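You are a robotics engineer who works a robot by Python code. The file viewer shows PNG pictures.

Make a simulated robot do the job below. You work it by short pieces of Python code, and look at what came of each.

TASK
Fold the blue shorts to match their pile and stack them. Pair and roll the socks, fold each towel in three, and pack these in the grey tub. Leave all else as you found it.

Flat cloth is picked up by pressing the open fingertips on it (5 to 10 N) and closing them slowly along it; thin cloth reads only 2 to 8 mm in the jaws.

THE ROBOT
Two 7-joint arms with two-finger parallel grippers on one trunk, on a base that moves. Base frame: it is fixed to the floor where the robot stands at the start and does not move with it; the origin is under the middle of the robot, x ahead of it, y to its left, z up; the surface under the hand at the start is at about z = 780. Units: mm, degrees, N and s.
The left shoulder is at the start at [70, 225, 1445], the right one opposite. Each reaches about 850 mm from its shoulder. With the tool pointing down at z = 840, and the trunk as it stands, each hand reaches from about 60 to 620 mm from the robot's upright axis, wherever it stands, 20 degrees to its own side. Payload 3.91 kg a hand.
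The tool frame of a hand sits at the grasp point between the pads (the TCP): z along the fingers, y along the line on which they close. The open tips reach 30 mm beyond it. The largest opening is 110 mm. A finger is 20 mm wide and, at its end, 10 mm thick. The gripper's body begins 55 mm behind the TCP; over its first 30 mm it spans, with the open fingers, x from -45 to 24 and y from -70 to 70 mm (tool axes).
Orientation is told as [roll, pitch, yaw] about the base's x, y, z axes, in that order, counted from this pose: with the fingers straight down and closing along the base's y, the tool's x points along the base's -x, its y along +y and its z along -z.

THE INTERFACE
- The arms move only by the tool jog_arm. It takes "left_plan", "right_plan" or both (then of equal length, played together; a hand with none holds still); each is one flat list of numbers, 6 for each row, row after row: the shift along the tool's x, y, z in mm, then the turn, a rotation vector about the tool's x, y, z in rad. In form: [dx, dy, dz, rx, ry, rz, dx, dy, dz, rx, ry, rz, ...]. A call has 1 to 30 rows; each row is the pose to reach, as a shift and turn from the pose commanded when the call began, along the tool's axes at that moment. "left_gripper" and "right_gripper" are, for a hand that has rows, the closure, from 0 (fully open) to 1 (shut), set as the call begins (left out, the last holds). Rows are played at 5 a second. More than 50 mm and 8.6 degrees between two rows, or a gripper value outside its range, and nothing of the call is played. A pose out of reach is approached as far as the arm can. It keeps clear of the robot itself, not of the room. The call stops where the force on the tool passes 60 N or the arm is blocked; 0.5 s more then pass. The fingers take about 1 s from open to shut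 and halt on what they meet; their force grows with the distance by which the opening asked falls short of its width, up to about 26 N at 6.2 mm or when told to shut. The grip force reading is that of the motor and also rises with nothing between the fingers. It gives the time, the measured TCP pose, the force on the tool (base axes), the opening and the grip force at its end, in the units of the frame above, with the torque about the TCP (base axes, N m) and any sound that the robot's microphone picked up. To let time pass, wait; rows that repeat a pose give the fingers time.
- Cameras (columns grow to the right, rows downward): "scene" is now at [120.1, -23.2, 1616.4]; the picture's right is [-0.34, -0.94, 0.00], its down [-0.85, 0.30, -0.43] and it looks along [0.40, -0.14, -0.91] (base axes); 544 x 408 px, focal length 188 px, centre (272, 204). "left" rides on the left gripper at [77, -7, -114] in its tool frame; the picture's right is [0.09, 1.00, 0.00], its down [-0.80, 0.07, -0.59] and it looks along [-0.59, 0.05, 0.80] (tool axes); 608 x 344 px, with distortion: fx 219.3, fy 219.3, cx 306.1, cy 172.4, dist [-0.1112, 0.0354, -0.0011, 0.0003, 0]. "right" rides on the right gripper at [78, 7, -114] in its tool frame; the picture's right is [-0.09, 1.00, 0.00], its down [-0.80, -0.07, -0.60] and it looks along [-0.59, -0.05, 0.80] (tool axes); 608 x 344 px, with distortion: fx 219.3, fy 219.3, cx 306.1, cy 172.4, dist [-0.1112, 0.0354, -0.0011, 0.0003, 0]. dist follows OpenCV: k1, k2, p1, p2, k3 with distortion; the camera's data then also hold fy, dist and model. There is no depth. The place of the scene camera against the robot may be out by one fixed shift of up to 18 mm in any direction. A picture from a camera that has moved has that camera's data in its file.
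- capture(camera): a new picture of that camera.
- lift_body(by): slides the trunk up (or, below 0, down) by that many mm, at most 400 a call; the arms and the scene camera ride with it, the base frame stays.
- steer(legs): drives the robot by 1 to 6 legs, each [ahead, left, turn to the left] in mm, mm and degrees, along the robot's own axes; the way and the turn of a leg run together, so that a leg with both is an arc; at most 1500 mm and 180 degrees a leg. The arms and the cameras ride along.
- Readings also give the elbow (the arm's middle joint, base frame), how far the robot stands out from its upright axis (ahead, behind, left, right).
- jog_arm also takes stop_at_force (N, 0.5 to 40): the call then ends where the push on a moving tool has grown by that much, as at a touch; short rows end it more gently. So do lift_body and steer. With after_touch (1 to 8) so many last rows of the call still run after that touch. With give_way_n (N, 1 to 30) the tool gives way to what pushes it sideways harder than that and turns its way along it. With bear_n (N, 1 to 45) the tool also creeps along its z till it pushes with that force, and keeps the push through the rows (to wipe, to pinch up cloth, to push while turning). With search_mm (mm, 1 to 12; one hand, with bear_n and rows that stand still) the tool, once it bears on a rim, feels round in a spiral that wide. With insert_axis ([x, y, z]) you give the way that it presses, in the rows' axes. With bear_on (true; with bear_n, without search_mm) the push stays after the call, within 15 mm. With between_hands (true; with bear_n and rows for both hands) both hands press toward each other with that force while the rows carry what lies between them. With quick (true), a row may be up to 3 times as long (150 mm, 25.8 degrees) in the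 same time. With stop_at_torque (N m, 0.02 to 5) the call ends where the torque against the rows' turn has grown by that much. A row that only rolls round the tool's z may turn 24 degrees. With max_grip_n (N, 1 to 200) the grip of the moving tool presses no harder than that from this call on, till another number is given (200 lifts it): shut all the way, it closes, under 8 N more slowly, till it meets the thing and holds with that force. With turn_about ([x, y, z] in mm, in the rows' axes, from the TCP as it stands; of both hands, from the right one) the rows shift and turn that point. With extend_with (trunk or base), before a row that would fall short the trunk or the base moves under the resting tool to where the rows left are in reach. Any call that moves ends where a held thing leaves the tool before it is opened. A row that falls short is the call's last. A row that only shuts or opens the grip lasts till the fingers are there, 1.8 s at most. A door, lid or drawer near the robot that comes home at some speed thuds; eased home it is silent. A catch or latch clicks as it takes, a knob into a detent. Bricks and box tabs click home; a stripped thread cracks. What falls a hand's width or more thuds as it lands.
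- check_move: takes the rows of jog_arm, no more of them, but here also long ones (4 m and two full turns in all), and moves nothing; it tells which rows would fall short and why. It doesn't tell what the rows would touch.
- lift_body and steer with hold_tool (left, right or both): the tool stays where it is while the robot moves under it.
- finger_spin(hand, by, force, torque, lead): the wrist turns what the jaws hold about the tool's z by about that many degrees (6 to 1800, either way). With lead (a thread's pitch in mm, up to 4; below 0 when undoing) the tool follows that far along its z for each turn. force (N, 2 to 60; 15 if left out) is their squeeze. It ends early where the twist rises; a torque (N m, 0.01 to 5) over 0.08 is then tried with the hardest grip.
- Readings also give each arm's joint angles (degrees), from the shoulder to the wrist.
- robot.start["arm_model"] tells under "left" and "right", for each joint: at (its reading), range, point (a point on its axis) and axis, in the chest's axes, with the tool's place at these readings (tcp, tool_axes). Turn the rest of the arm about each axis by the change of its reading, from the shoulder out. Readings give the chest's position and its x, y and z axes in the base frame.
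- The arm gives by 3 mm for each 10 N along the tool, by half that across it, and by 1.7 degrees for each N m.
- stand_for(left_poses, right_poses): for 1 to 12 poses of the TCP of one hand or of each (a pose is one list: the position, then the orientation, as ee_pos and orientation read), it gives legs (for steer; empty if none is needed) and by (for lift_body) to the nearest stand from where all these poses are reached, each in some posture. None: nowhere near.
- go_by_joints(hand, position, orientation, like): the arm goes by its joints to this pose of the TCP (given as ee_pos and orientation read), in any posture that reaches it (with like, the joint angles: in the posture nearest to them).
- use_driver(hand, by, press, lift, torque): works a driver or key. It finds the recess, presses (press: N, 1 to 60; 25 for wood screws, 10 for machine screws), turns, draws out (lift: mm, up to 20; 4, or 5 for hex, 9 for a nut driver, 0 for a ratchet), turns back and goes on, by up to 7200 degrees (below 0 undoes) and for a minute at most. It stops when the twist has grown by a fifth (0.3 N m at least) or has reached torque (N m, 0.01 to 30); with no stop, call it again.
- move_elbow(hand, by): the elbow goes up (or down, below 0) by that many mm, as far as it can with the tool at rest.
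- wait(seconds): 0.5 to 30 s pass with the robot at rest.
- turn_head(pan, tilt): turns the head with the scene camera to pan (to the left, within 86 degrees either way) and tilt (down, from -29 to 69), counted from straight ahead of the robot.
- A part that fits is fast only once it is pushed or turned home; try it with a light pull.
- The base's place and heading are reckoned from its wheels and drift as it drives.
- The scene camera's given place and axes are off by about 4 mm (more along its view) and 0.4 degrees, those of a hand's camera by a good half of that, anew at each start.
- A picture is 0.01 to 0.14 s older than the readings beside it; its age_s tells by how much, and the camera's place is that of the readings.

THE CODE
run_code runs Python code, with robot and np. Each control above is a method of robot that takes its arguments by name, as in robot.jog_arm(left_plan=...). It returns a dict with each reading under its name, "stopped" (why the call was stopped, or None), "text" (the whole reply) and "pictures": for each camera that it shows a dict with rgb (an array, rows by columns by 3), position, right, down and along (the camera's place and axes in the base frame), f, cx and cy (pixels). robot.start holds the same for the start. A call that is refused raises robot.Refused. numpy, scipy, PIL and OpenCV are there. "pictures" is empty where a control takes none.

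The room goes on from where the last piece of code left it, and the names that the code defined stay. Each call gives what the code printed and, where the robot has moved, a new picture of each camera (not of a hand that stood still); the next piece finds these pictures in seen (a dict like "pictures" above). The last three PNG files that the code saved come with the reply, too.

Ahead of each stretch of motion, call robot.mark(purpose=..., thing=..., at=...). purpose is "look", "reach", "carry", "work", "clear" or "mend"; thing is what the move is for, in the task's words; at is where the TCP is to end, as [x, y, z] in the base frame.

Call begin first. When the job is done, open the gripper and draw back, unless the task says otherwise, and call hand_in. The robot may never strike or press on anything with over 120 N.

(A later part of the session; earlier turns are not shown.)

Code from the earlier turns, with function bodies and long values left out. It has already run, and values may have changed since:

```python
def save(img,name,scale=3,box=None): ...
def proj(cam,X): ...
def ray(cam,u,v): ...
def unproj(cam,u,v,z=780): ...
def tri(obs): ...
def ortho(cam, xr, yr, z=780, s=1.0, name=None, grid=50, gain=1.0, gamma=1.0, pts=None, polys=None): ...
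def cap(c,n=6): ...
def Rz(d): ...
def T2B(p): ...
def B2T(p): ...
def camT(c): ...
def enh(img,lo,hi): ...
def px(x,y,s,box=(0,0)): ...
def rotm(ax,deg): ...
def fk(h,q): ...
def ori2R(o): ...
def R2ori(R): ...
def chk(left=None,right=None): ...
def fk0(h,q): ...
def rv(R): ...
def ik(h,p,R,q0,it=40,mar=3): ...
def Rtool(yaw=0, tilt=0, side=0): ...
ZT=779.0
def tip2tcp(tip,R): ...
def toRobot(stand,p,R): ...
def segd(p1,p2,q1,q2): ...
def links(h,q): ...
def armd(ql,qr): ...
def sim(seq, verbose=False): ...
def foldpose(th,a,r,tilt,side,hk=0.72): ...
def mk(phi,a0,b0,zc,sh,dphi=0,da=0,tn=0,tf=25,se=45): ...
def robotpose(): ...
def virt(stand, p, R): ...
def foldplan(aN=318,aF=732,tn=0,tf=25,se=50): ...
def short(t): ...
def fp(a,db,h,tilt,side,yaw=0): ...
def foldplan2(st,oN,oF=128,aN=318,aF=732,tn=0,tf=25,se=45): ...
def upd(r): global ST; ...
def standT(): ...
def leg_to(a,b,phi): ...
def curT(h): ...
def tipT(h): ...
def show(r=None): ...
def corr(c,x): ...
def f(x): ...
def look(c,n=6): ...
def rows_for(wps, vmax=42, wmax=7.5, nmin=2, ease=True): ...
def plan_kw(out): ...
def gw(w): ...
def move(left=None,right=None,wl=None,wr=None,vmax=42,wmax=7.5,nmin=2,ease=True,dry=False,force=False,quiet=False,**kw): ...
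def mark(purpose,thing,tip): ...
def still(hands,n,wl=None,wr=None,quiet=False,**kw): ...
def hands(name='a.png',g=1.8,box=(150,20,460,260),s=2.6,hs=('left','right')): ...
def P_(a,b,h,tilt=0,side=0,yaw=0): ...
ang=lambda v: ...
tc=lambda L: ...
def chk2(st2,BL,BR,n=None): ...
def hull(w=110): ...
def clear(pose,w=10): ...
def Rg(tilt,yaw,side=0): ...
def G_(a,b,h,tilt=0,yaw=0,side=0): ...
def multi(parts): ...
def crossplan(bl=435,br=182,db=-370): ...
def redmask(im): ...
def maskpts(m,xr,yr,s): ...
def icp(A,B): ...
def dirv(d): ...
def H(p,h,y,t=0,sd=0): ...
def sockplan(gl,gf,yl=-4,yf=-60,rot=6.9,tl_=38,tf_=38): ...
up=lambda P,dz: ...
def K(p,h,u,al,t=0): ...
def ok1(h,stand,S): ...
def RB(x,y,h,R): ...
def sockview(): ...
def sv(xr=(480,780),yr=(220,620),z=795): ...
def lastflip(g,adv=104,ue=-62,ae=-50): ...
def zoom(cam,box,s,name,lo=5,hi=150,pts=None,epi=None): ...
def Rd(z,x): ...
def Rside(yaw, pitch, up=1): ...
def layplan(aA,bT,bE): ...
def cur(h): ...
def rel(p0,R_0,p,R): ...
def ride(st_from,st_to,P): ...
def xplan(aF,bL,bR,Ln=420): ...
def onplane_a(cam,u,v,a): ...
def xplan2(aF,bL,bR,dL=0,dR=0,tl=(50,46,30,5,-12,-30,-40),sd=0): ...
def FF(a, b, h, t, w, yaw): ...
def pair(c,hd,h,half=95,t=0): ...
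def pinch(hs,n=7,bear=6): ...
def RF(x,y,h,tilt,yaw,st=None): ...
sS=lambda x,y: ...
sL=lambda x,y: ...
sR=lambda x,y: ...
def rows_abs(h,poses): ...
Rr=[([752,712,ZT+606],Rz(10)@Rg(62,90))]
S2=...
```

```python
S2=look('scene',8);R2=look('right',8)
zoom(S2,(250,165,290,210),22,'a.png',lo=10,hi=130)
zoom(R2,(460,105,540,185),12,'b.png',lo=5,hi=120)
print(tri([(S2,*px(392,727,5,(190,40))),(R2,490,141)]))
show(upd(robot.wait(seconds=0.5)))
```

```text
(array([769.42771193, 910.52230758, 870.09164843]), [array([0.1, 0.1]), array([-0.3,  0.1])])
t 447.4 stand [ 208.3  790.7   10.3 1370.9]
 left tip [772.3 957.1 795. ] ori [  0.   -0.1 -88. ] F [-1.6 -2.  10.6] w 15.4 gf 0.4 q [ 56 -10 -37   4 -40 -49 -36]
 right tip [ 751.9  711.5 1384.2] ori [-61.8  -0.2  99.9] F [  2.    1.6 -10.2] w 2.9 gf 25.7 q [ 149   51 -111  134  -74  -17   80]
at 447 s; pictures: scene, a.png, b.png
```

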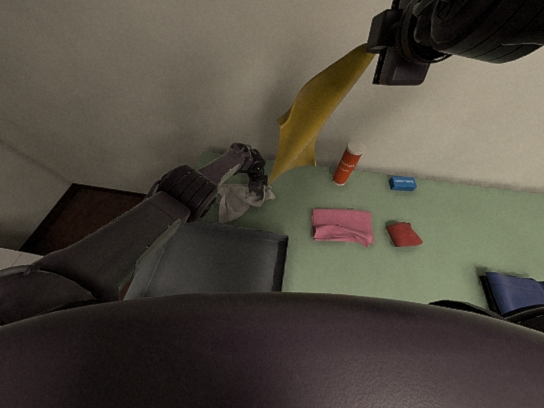

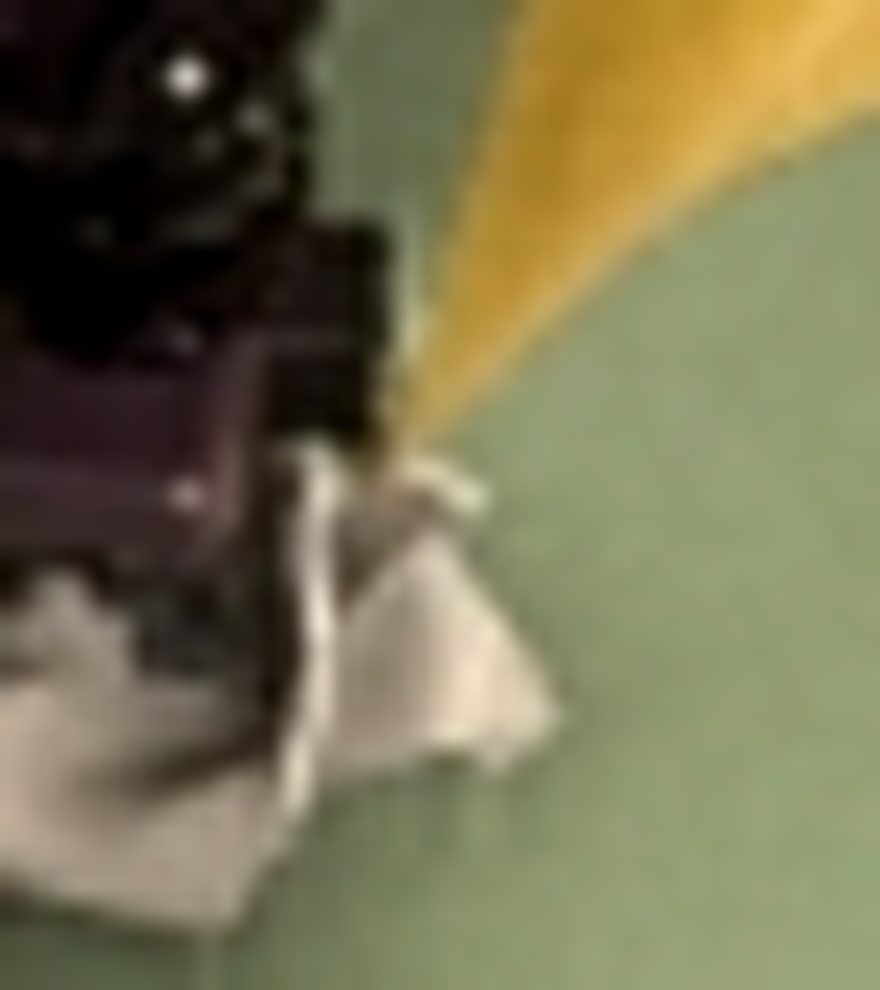

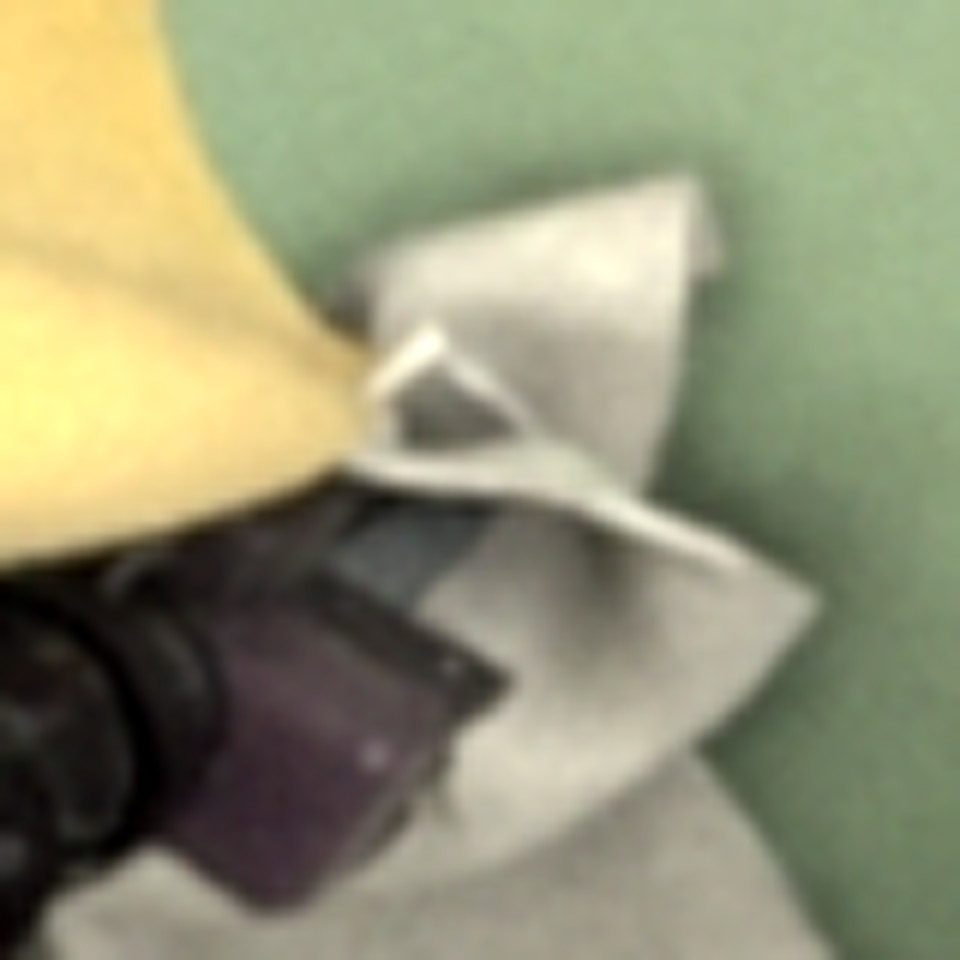

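```python
mark('mend','yellow towel: set it down',[880,800,900])
Rr=[([770,720,ZT+490],Rz(10)@Rg(50,90)),([795,725,ZT+380],Rz(10)@Rg(42,90)),([850,765,ZT+250],Rz(10)@Rg(48,90)),([895,800,ZT+110],Rz(10)@Rg(50,90))]
if move(right=Rr,vmax=30,dry=True):
    r=move(right=Rr,vmax=30)
    S2=look('scene',6)
    ortho(S2,(600,1000),(660,1200),786,2.2,'a.png',50,2.2,0.9)
```

```text
rows 19 every row is in reach
t 451.7 stand [ 208.2  790.7   10.3 1370.5]
 left tip [772.3 957.7 792.7] ori [ -0.1   0.1 -87.9] F [ 0.1 -2.3 10.2] w 15.8 gf 0.9 q [ 56 -10 -36   4 -39 -50 -38]
 right tip [898.1 798.1 890.5] ori [-50.2   0.3  99.8] F [-0.2 -1.   0.1] w 2.6 gf 25.9 q [  75   20 -124   69  -13  -40   41]
 right joints allow a turn about the tool's z of: [260.0, -240.0]
at 452 s; pictures: scene, right, a.png
```

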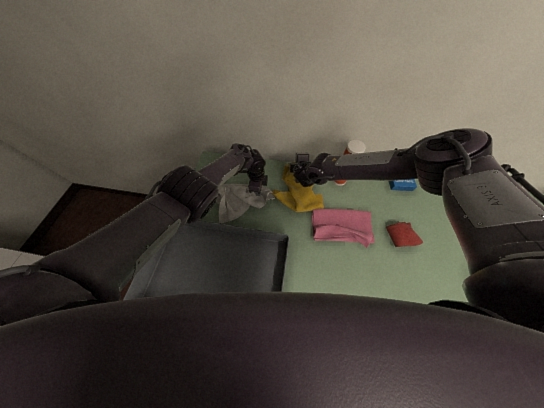

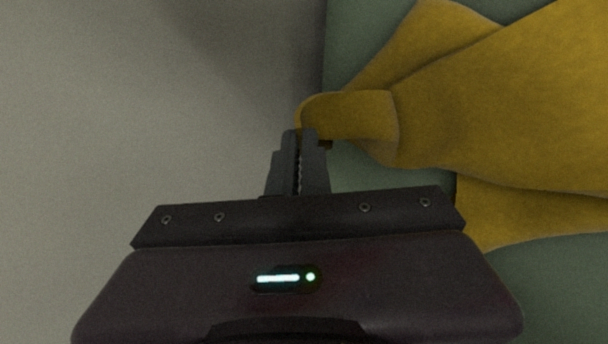

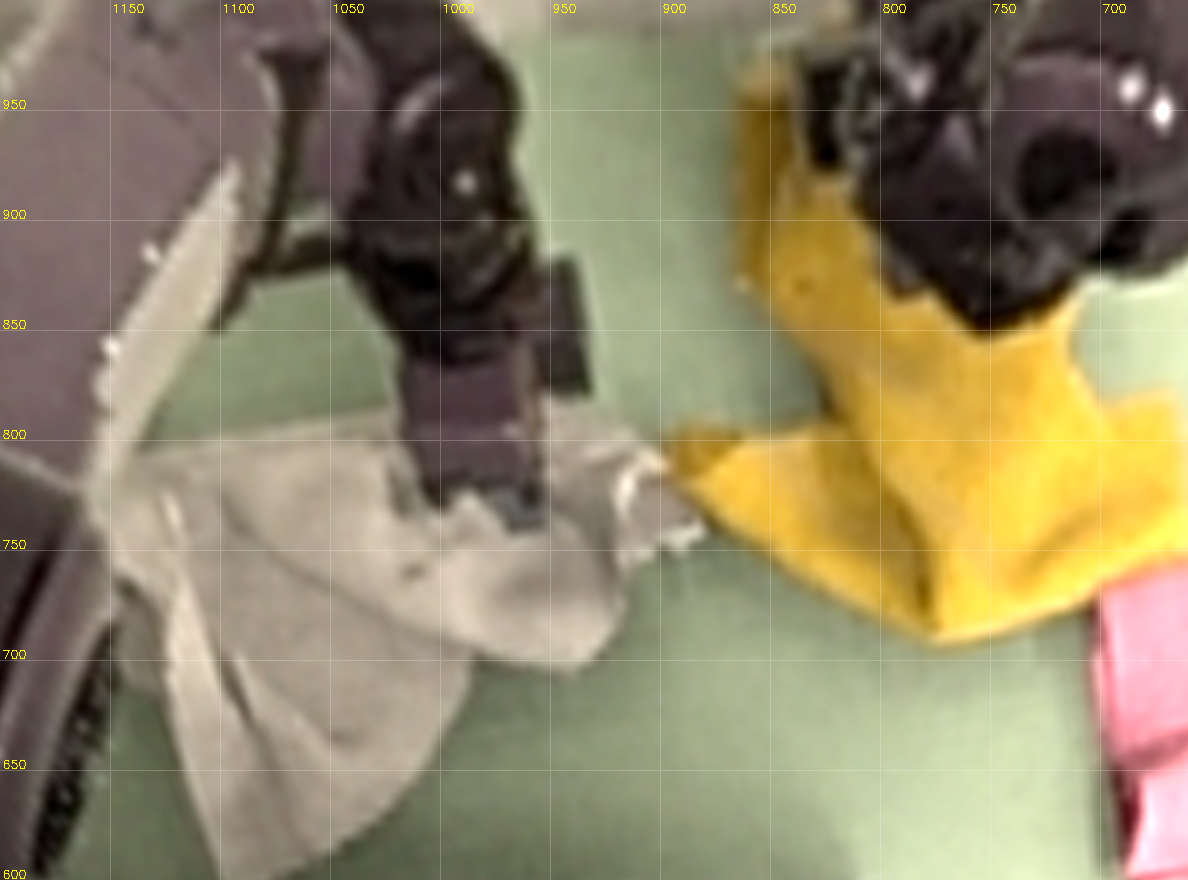

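```python
mark('mend','yellow towel: grip it beside the link',[772,850,785])
Rr=[([850,805,ZT+150],Rg(32,92,6)),([778,838,ZT+70],Rg(3,95,22))]
if move(right=Rr+[([773,852,ZT+10],Rg(0,95,22))],vmax=30,dry=True):
    still(['right'],1,wr=30,quiet=True)
    r=move(right=Rr,vmax=34,wr=75)
    R2=look('right',6)
    ortho(R2,(690,870),(780,980),786,5,'a.png',10,2.0,0.9)
    zoom(R2,(200,40,430,205),5,'b.png',lo=5,hi=130)
```

```text
rows 11 every row is in reach
t 455.4 stand [ 208.2  790.7   10.3 1370.5]
 left tip [772.3 957.7 792.5] ori [ -0.1   0.1 -88. ] F [-0.9 -3.  10.9] w 15.8 gf 0.9 q [ 56 -10 -35   4 -39 -50 -38]
 right tip [777.9 838.  848.9] ori [ -5.2 -22.   96.5] F [ 0.4  0.9 -0.9] w 74.8 gf 0.1 q [  68   22 -103   60  -43    5   44]
 right joints allow a turn about the tool's z of: [220.0, -250.0]
at 455 s; pictures: scene, right, a.png, b.png
```

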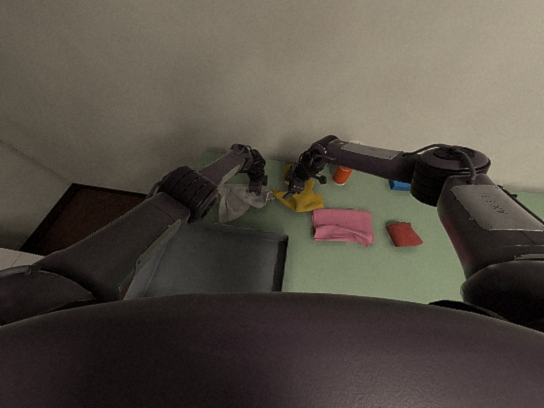

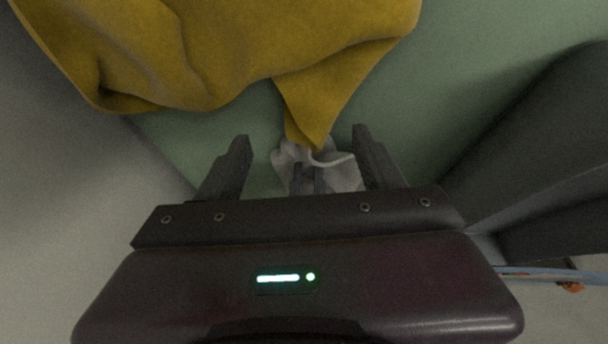

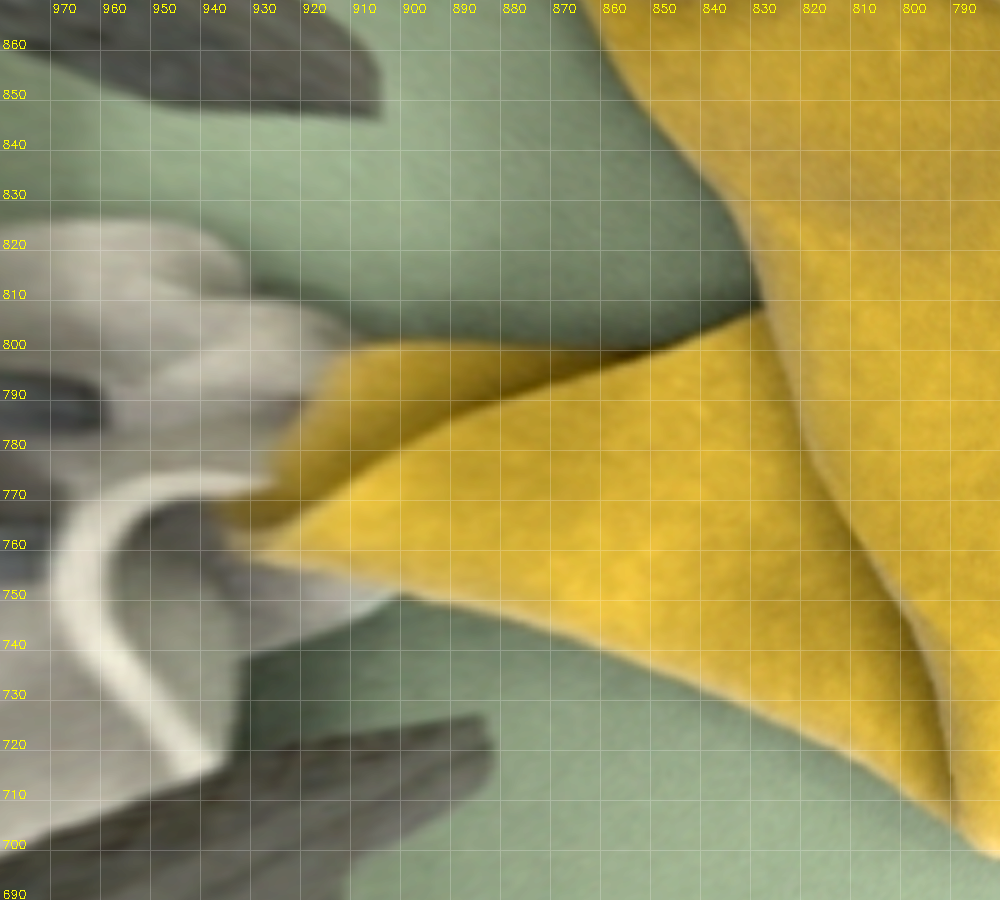

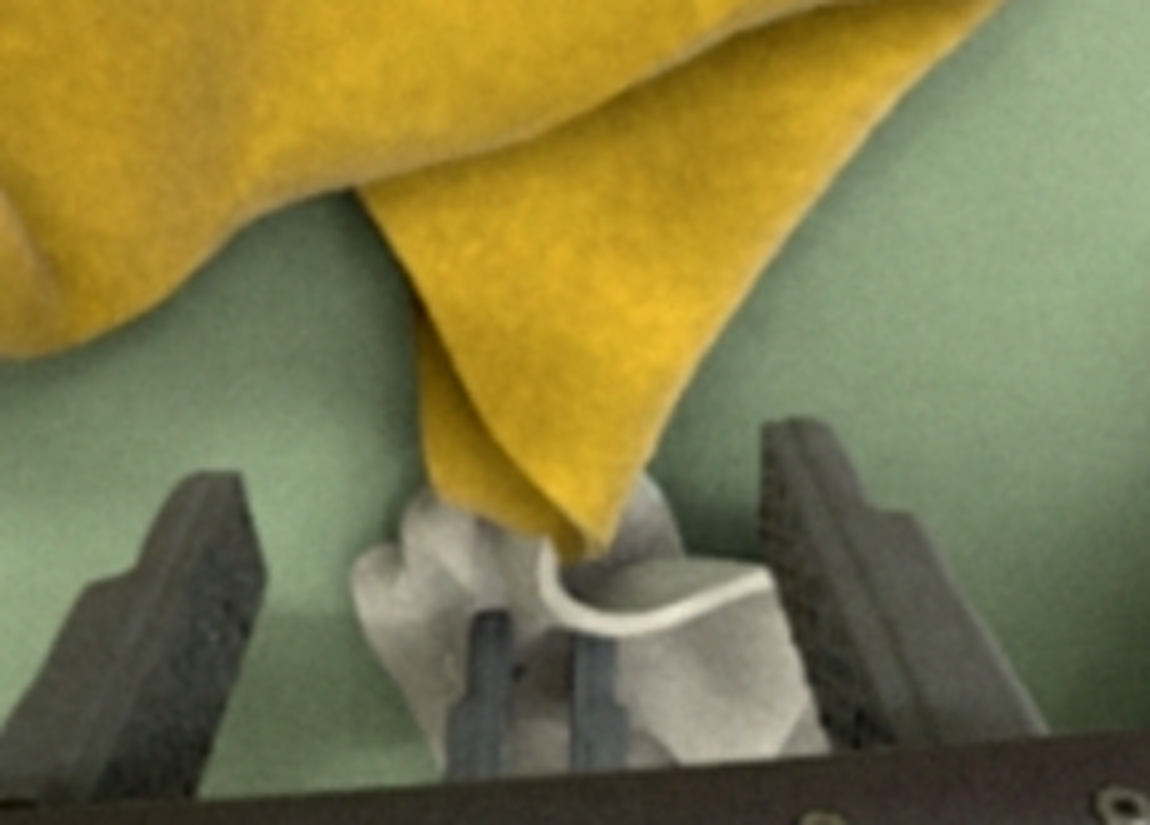

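```python
r=move(right=[([771,857,ZT+10],Rg(0,92,20))],vmax=24,quiet=True)
r=pinch(['right'],bear=5)
r=still(['left'],3,bear_n=20,bear_on=True,quiet=True)
mark('mend','part the yellow towel from the white',[770,800,930])
r=move(right=[([771,850,ZT+55],Rg(0,92,22)),([770,815,ZT+115],Rg(0,92,25))],vmax=14,stop_at_force=22)
R2=look('right',3)
zoom(R2,(200,40,430,205),5,'b.png',lo=5,hi=130)
```

```text
t 464.7 stand [ 208.2  790.7   10.3 1370.5]
 left tip [772.2 957.8 792.6] ori [  0.1   0.1 -88. ] F [ 2.6 -2.2 11.4] w 15.8 gf 0.8 q [ 56 -10 -35   4 -38 -50 -38]
 right tip [771.6 858.5 783.2] ori [ -0.6 -19.6  92.1] F [-1.  -1.9  4.4] w 7.5 gf 10.1 q [  61    5 -105   34  -43   12   42]
 right joints allow a turn about the tool's z of: [230.0, -250.0]
t 470.9 stand [ 208.3  790.7   10.3 1370.4]
 left tip [774.5 950.8 791.6] ori [ -0.1  -1.2 -88.1] F [  0.7 -11.8  19.3] w 16.1 gf 1.7 q [ 55 -10 -32   5 -36 -52 -42]
 right tip [766.4 821.7 887.4] ori [ -0.6 -25.9  92.4] F [  0.7  14.4 -11.7] w 7.3 gf 9.6 q [ 68  29 -96  69 -48   6  45]
 right joints allow a turn about the tool's z of: [200.0, -250.0]
at 471 s; pictures: scene, right, left, b.png
```

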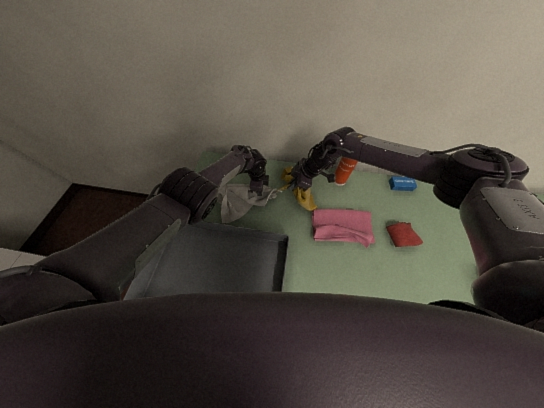

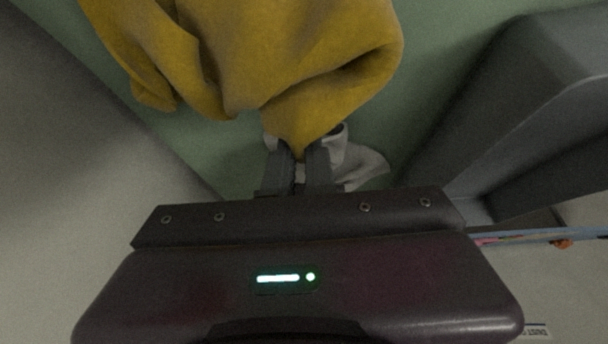

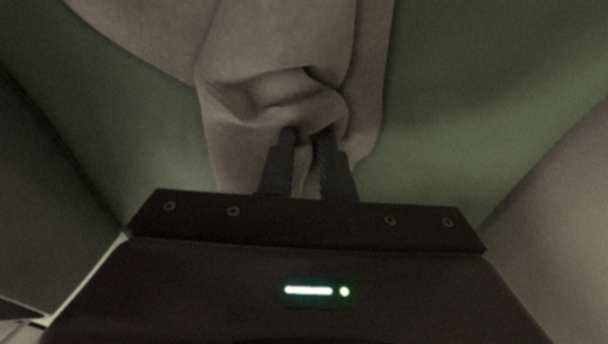

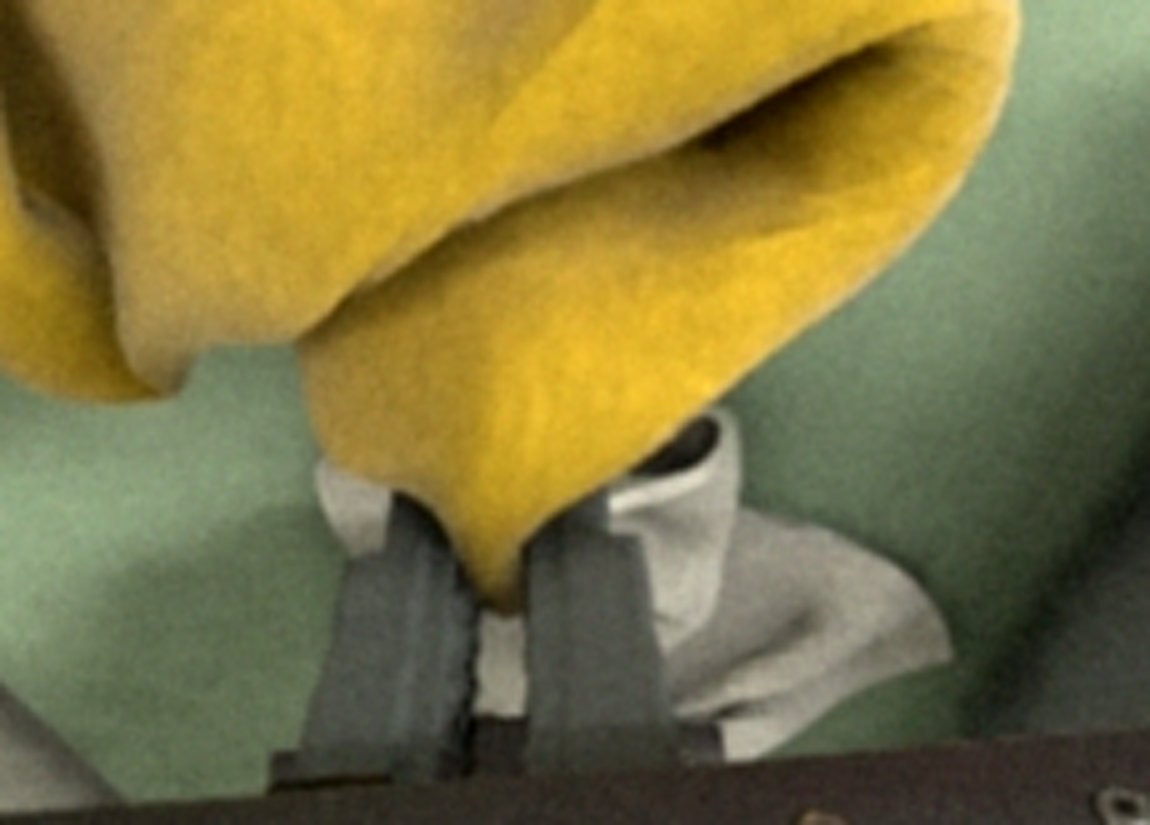

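```python
S2=look('scene',8);L2=look('left',4)
zoom(S2,(245,160,315,215),15,'a.png',lo=10,hi=130)
print(r['text'])
```

```text
t: 470.9
left_ee_pos: [1000.6, 709.8, 821.6]
left_orientation: [-0.1, -1.2, -103.6]
left_wrist_force: [-2.5, -11.6, 19.3]
left_still pressing with: 20
left_torque: [-0.25, 0.54, 0.1]
left_grip_width: 16.1
left_grip_force: 1.7
left_joint angles: [55.3, -10.1, -31.7, 4.6, -36.0, -51.6, -41.9]
left_elbow: [743.0, 840.0, 1217.0]
right_ee_pos: [954.8, 574.3, 914.4]
right_orientation: [-0.6, -25.9, 76.9]
right_wrist_force: [4.5, 13.7, -11.7]
right_torque: [0.11, 0.05, 0.17]
right_grip_width: 7.3
right_grip_force: 9.6
right_joint angles: [68.3, 29.4, -95.9, 68.7, -48.5, 6.2, 45.2]
right_elbow: [697.0, 325.0, 1268.0]
right joints allow a turn about the tool's z of: [200.0, -250.0]
trunk travel left (down, up): [-866.0, 74.0]
robot x, y, heading: [412.0, 706.3, -5.2]
stands out: [650.0, 260.0, 290.0, 430.0]
chest position: [414.6, 705.8, 1370.4]
chest axes: [[0.996, -0.0896, -0.0041], [0.0896, 0.996, 0.0007], [0.0041, -0.001, 1.0]]
head pan, tilt: [0.0, 62.0]
at 471 s; pictures: a.png
```

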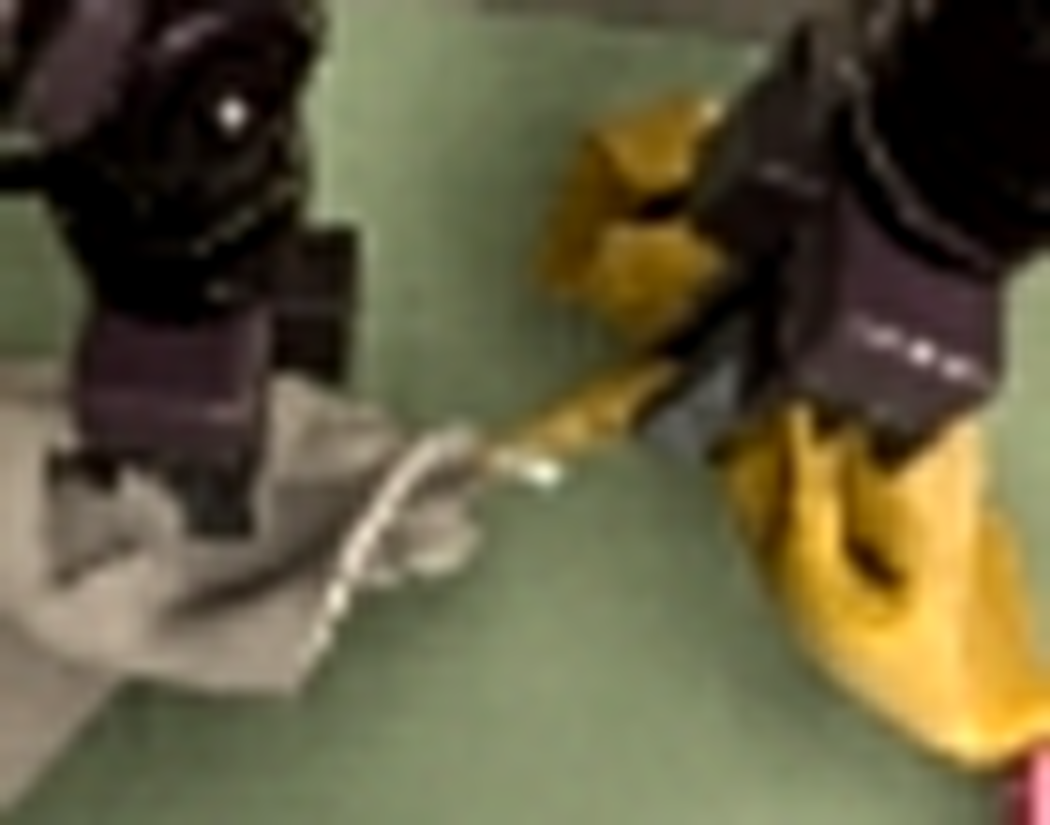

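```python
r=still(['left'],3,bear_n=28,bear_on=True,quiet=True)
p=tipT('right')
r=move(right=[(p+[0,-26,20],curT('right')[1])],vmax=5,stop_at_force=18)
S2=look('scene',6)
zoom(S2,(245,160,315,215),15,'a.png',lo=10,hi=130)
```

```text
t 473.7 stand [ 208.2  790.8   10.2 1370. ]
 left tip [775.5 950.6 790.2] ori [ -0.1  -1.  -88.1] F [ -0.4 -10.7  26. ] w 16.1 gf 1.7 q [ 54 -10 -28   5 -32 -54 -47]
 right tip [766.8 794.3 909. ] ori [ -0.8 -25.8  92.7] F [  1.2  11.7 -10.4] w 6.6 gf 7.5 q [ 71  35 -97  74 -50   7  46]
 right joints allow a turn about the tool's z of: [150.0, -250.0]
at 474 s; pictures: scene, right, a.png
```

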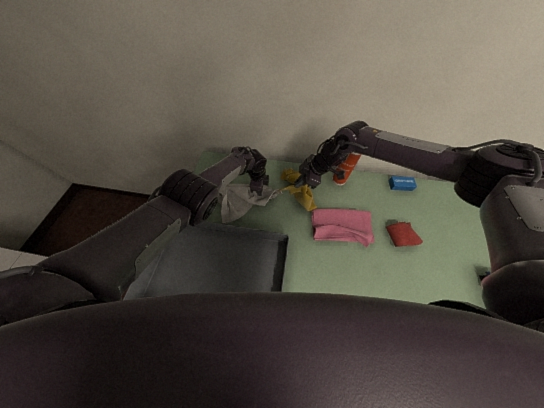

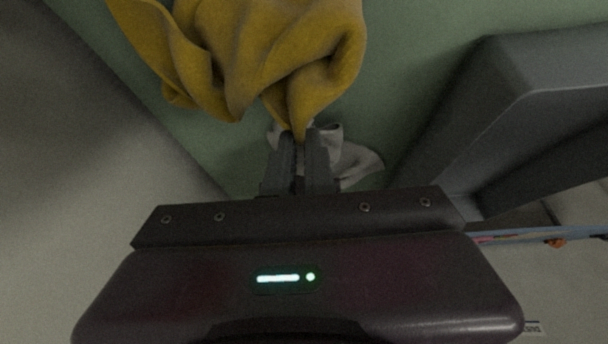

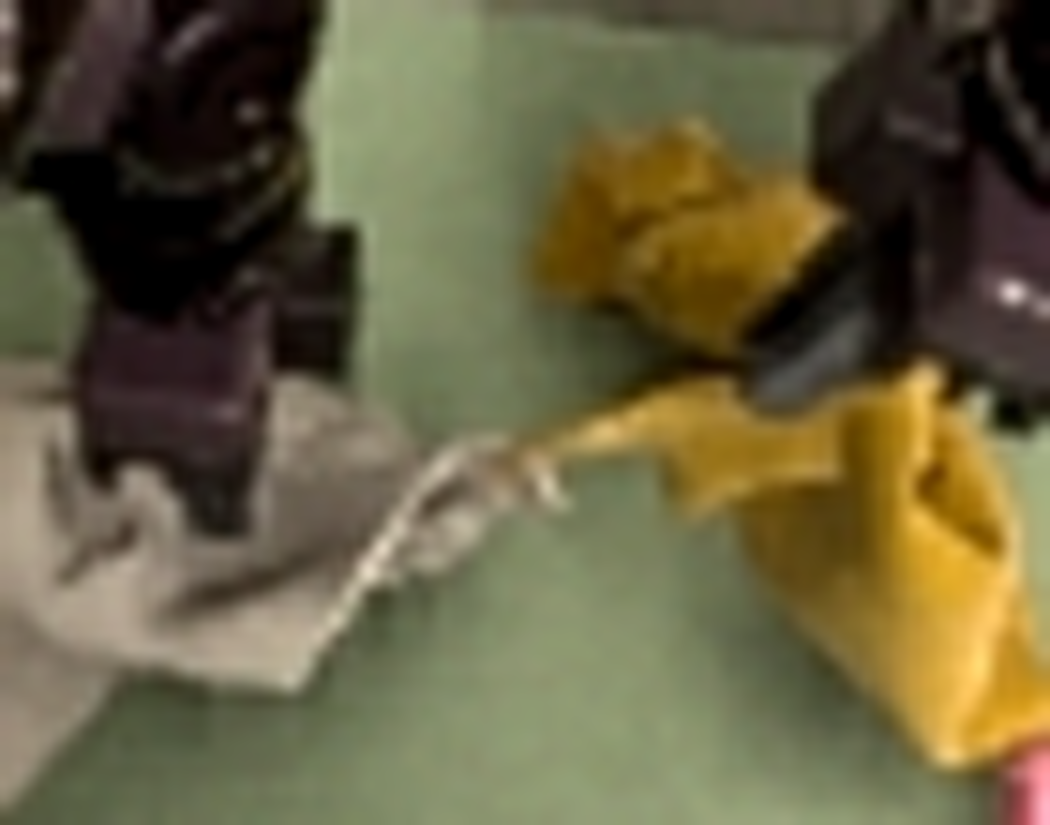

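```python
r=still(['right'],5,wr=0,max_grip_n=25)
```

```text
t 475.1 stand [ 208.2  790.7   10.3 1370. ]
 left tip [775.4 950.6 790.1] ori [ -0.2  -1.  -88.1] F [ -1.  -11.2  26.9] w 16.1 gf 1.3 q [ 54 -10 -27   5 -31 -54 -48]
 right tip [766.8 794.3 909.3] ori [ -0.8 -25.8  92.7] F [  1.2  11.7 -10.4] w 6.6 gf 7.9 q [ 71  35 -97  74 -50   7  46]
 right joints allow a turn about the tool's z of: [150.0, -250.0]
at 475 s; pictures: scene
```

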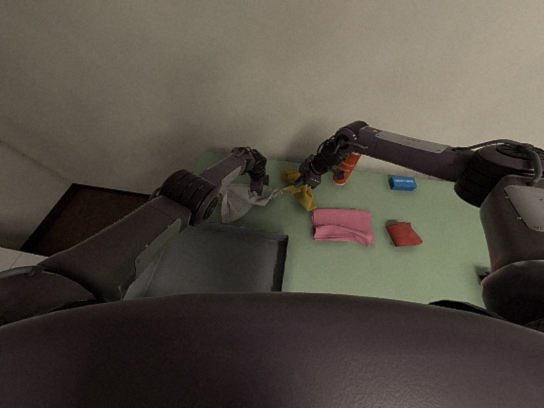

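```python
r=move(right=[([769,822,ZT+70],Rg(0,92,22)),([770,826,ZT+14],Rg(0,92,20))],vmax=22,quiet=True)
still(['right'],1,wr=40,quiet=True,max_grip_n=200)
r=move(right=[([770,838,ZT+55],Rg(0,92,20))],vmax=22,wr=60)
R2=look('right',6)
ortho(R2,(690,870),(780,980),790,5,'a.png',10,2.0,0.9)
zoom(R2,(200,40,430,205),5,'b.png',lo=5,hi=130)
```

```text
t 483.8 stand [ 208.2  790.7   10.2 1370.3]
 left tip [775.7 953.4 789.3] ori [  0.1  -0.4 -88.1] F [-0.8 -7.  27.4] w 16.1 gf 1.4 q [ 54 -10 -27   5 -29 -55 -50]
 right tip [769.7 839.2 834.2] ori [ -0.9 -19.6  91.9] F [ 1.3 -1.8 -2. ] w 59.4 gf 0.1 q [  66   17 -101   54  -48    5   45]
 right joints allow a turn about the tool's z of: [220.0, -250.0]
at 484 s; pictures: scene, right, a.png, b.png
```

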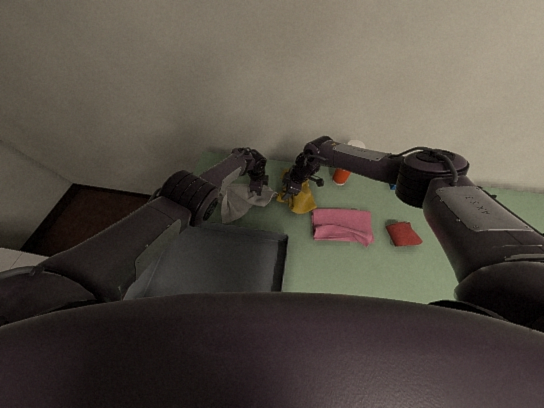

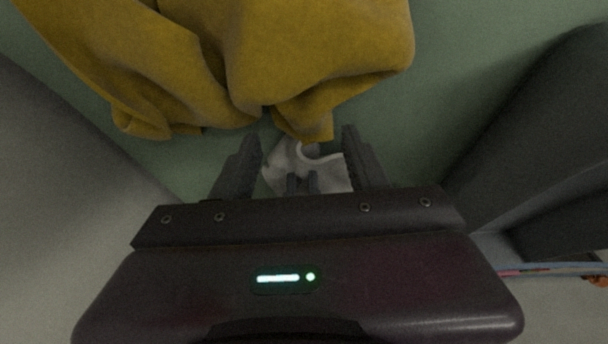

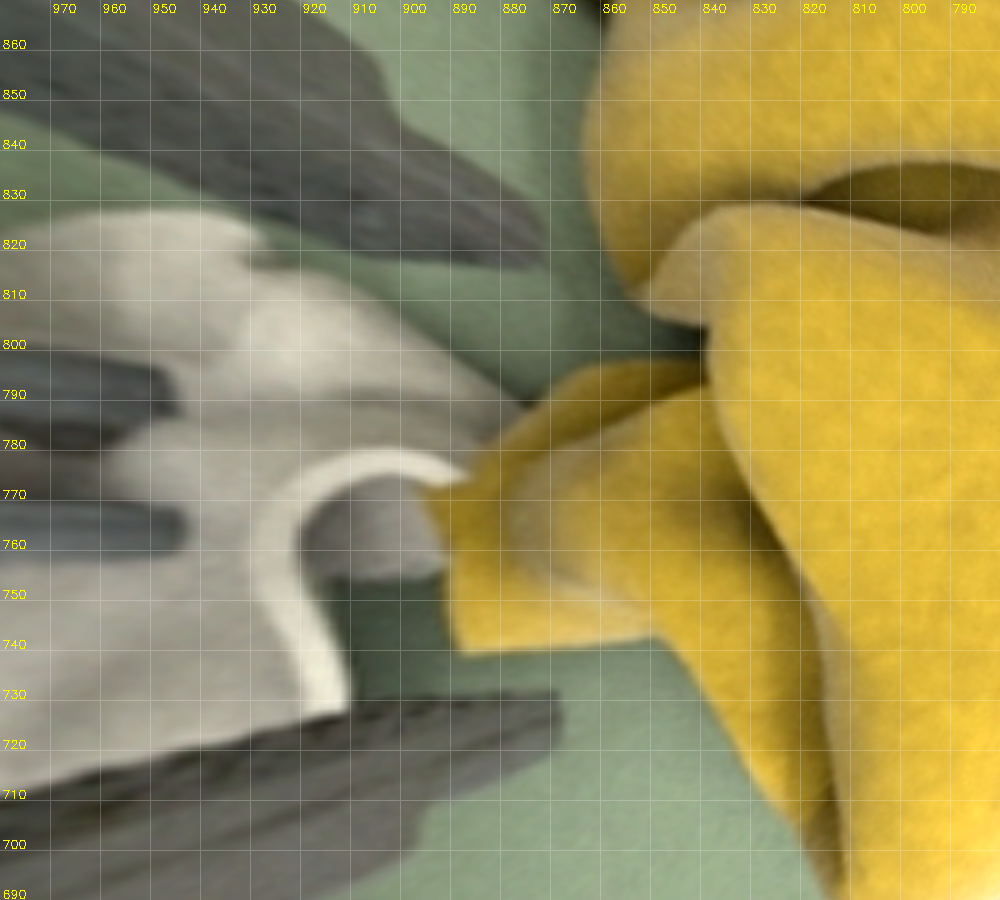

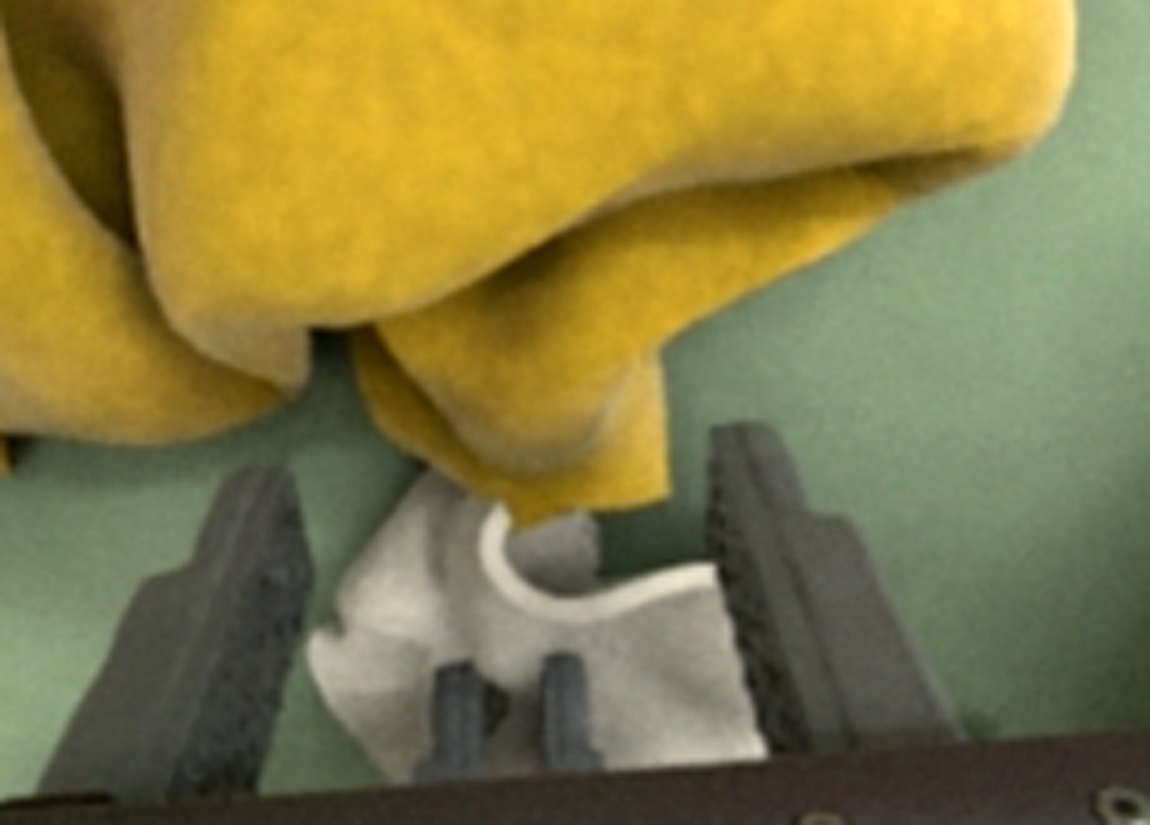

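```python
r=move(right=[([748,860,ZT+40],Rg(0,90,18)),([748,864,ZT+11],Rg(0,90,18))],vmax=16,wr=28,quiet=True)
r=still(['right'],1,wr=0)
R2=look('right',6)
zoom(R2,(200,40,430,205),5,'b.png',lo=5,hi=130)
```

```text
t 486.3 stand [ 208.3  790.7   10.3 1370.4]
 left tip [775.7 953.3 789.3] ori [  0.2  -0.4 -88.1] F [-0.  -7.  26.9] w 16.1 gf 1.5 q [ 54 -10 -27   6 -29 -55 -50]
 right tip [750.  864.9 792.8] ori [ -0.3 -18.4  90.3] F [1.9 2.1 7.3] w 4.2 gf 26.0 q [  62    9 -102   45  -45    4   46]
 right joints allow a turn about the tool's z of: [220.0, -250.0]
at 486 s; pictures: scene, right, b.png
```

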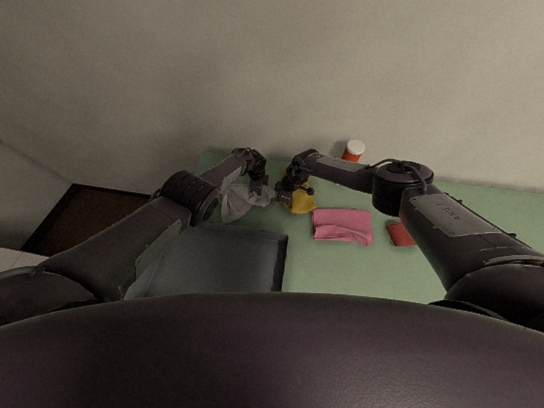

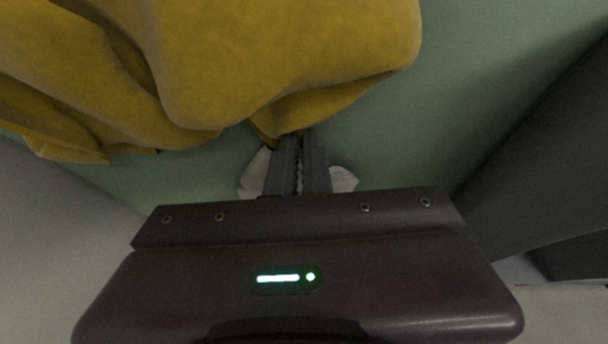

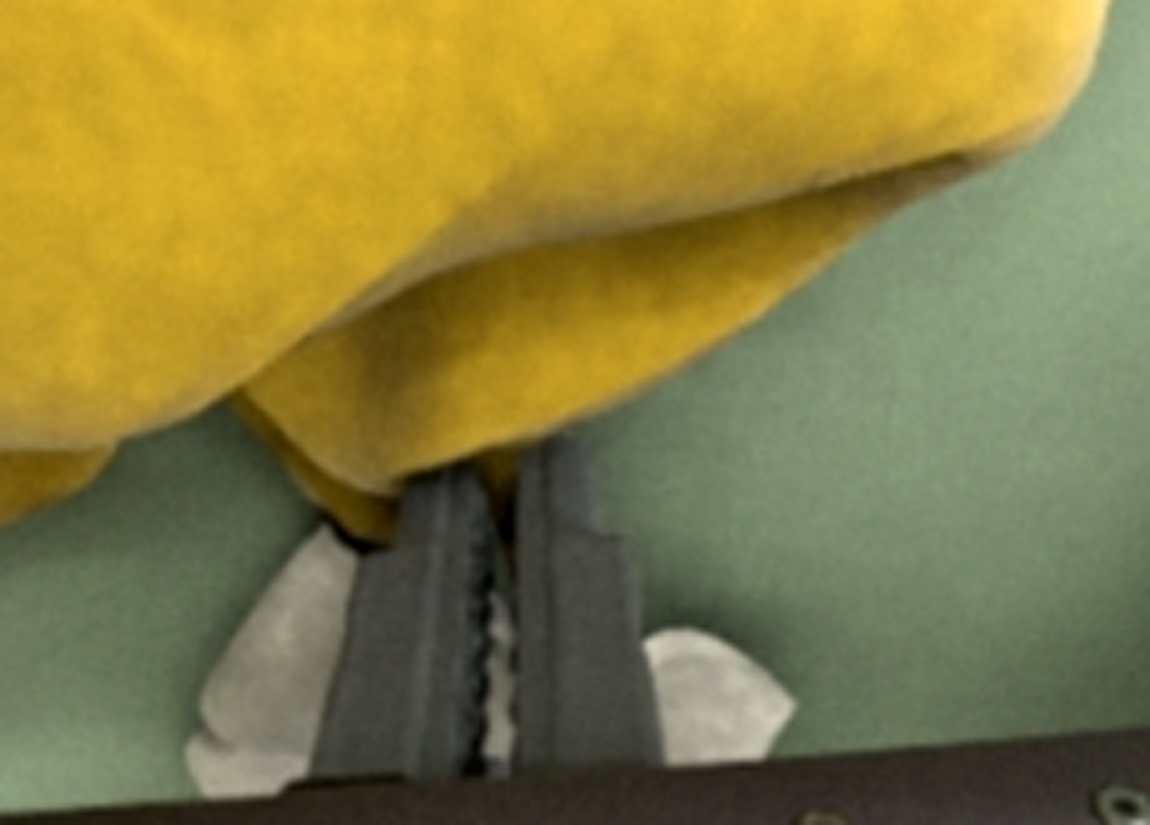

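```python
r=move(right=[([745,855,ZT+48],Rg(0,88,20)),([728,835,ZT+62],Rg(0,80,24))],vmax=14,quiet=True)
r=move(right=[([703,797,ZT+78],Rg(0,75,26))],vmax=5,stop_at_force=30)
S2=look('scene',6)
zoom(S2,(245,160,315,215),15,'a.png',lo=10,hi=130)
```

```text
t 490.6 stand [ 208.2  790.8   10.3 1370.5]
 left tip [774.2 950.7 789.5] ori [ -0.4  -1.  -88.3] F [ -3.  -11.7  29.4] w 17.2 gf 5.0 q [ 54 -10 -27   5 -30 -54 -48]
 right tip [706.1 806.2 856.3] ori [  6.9 -26.1  73.6] F [  7.1  18.3 -10.7] w 2.9 gf 25.9 q [ 60  37 -93  81 -44  -2  61]
 right joints allow a turn about the tool's z of: [170.0, -260.0]
at 491 s; pictures: scene, right, a.png
```

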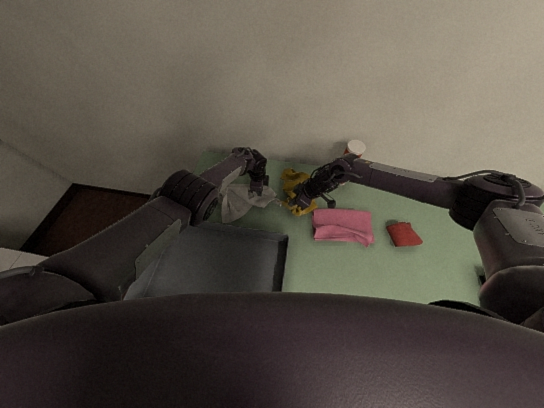

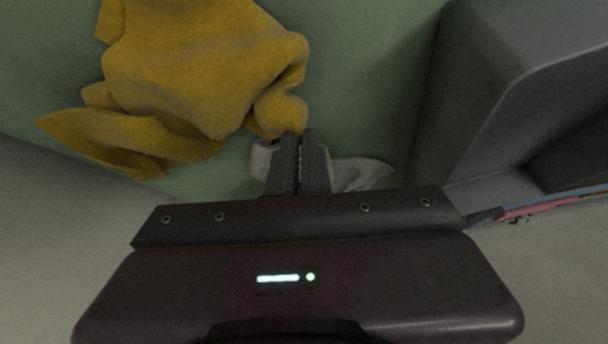

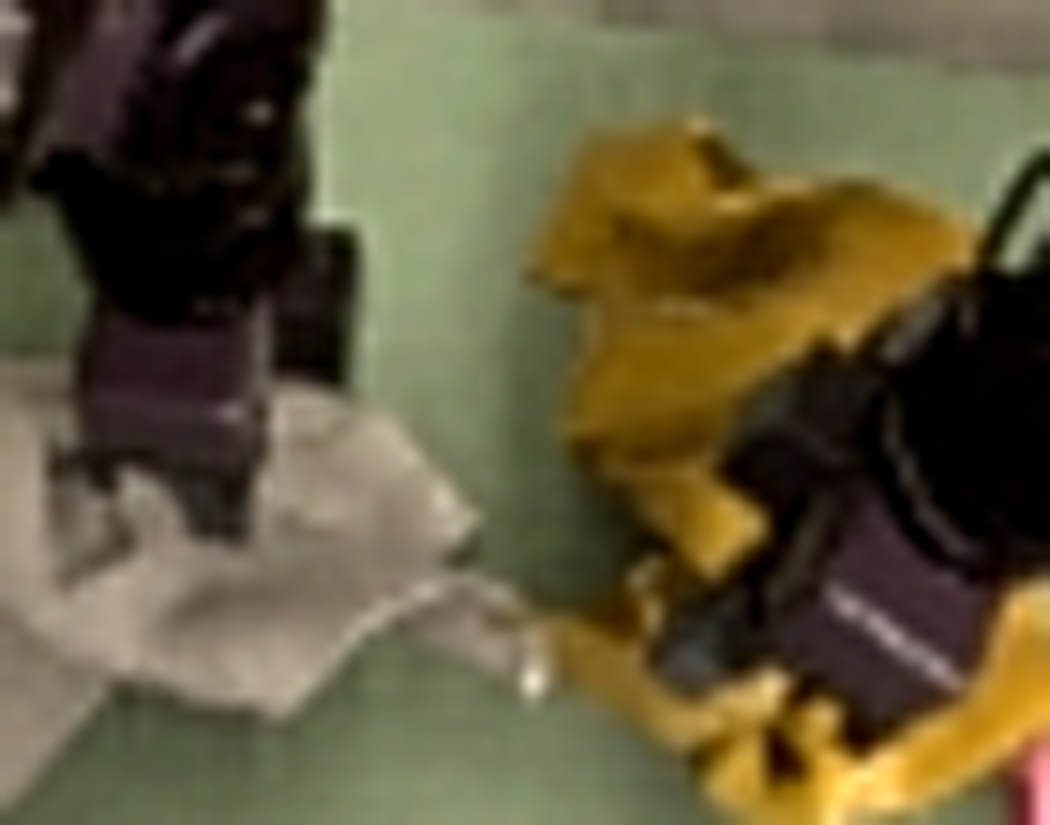

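```python
p=tipT('right')
r=move(right=[(p+[-14,-31,12],curT('right')[1])],vmax=5,stop_at_force=15)
S2=look('scene',6)
zoom(S2,(245,160,315,215),15,'a.png',lo=10,hi=130)
```

```text
t 493.2 stand [ 208.2  790.7   10.2 1370.6] STOPPED: stopped in row 9 (left hand): the held thing left the tool; the commanded pose is now the measured one
 left tip [774.5 948.6 788.7] ori [ -0.1  -1.2 -88.3] F [ -3.9 -13.4  27. ] w 15.0 gf 0.0 q [ 54 -10 -27   5 -30 -54 -49]
 right tip [693.9 781.5 868. ] ori [  6.7 -27.4  73.5] F [ 5.8 13.1 -6.9] w 2.9 gf 25.6 q [ 59  44 -92  88 -43  -3  60]
 right joints allow a turn about the tool's z of: [150.0, -260.0] | stopped in row 9 (left hand): the held thing left the tool; the commanded pose is now the measured one
at 493 s; pictures: scene, right, a.png
```

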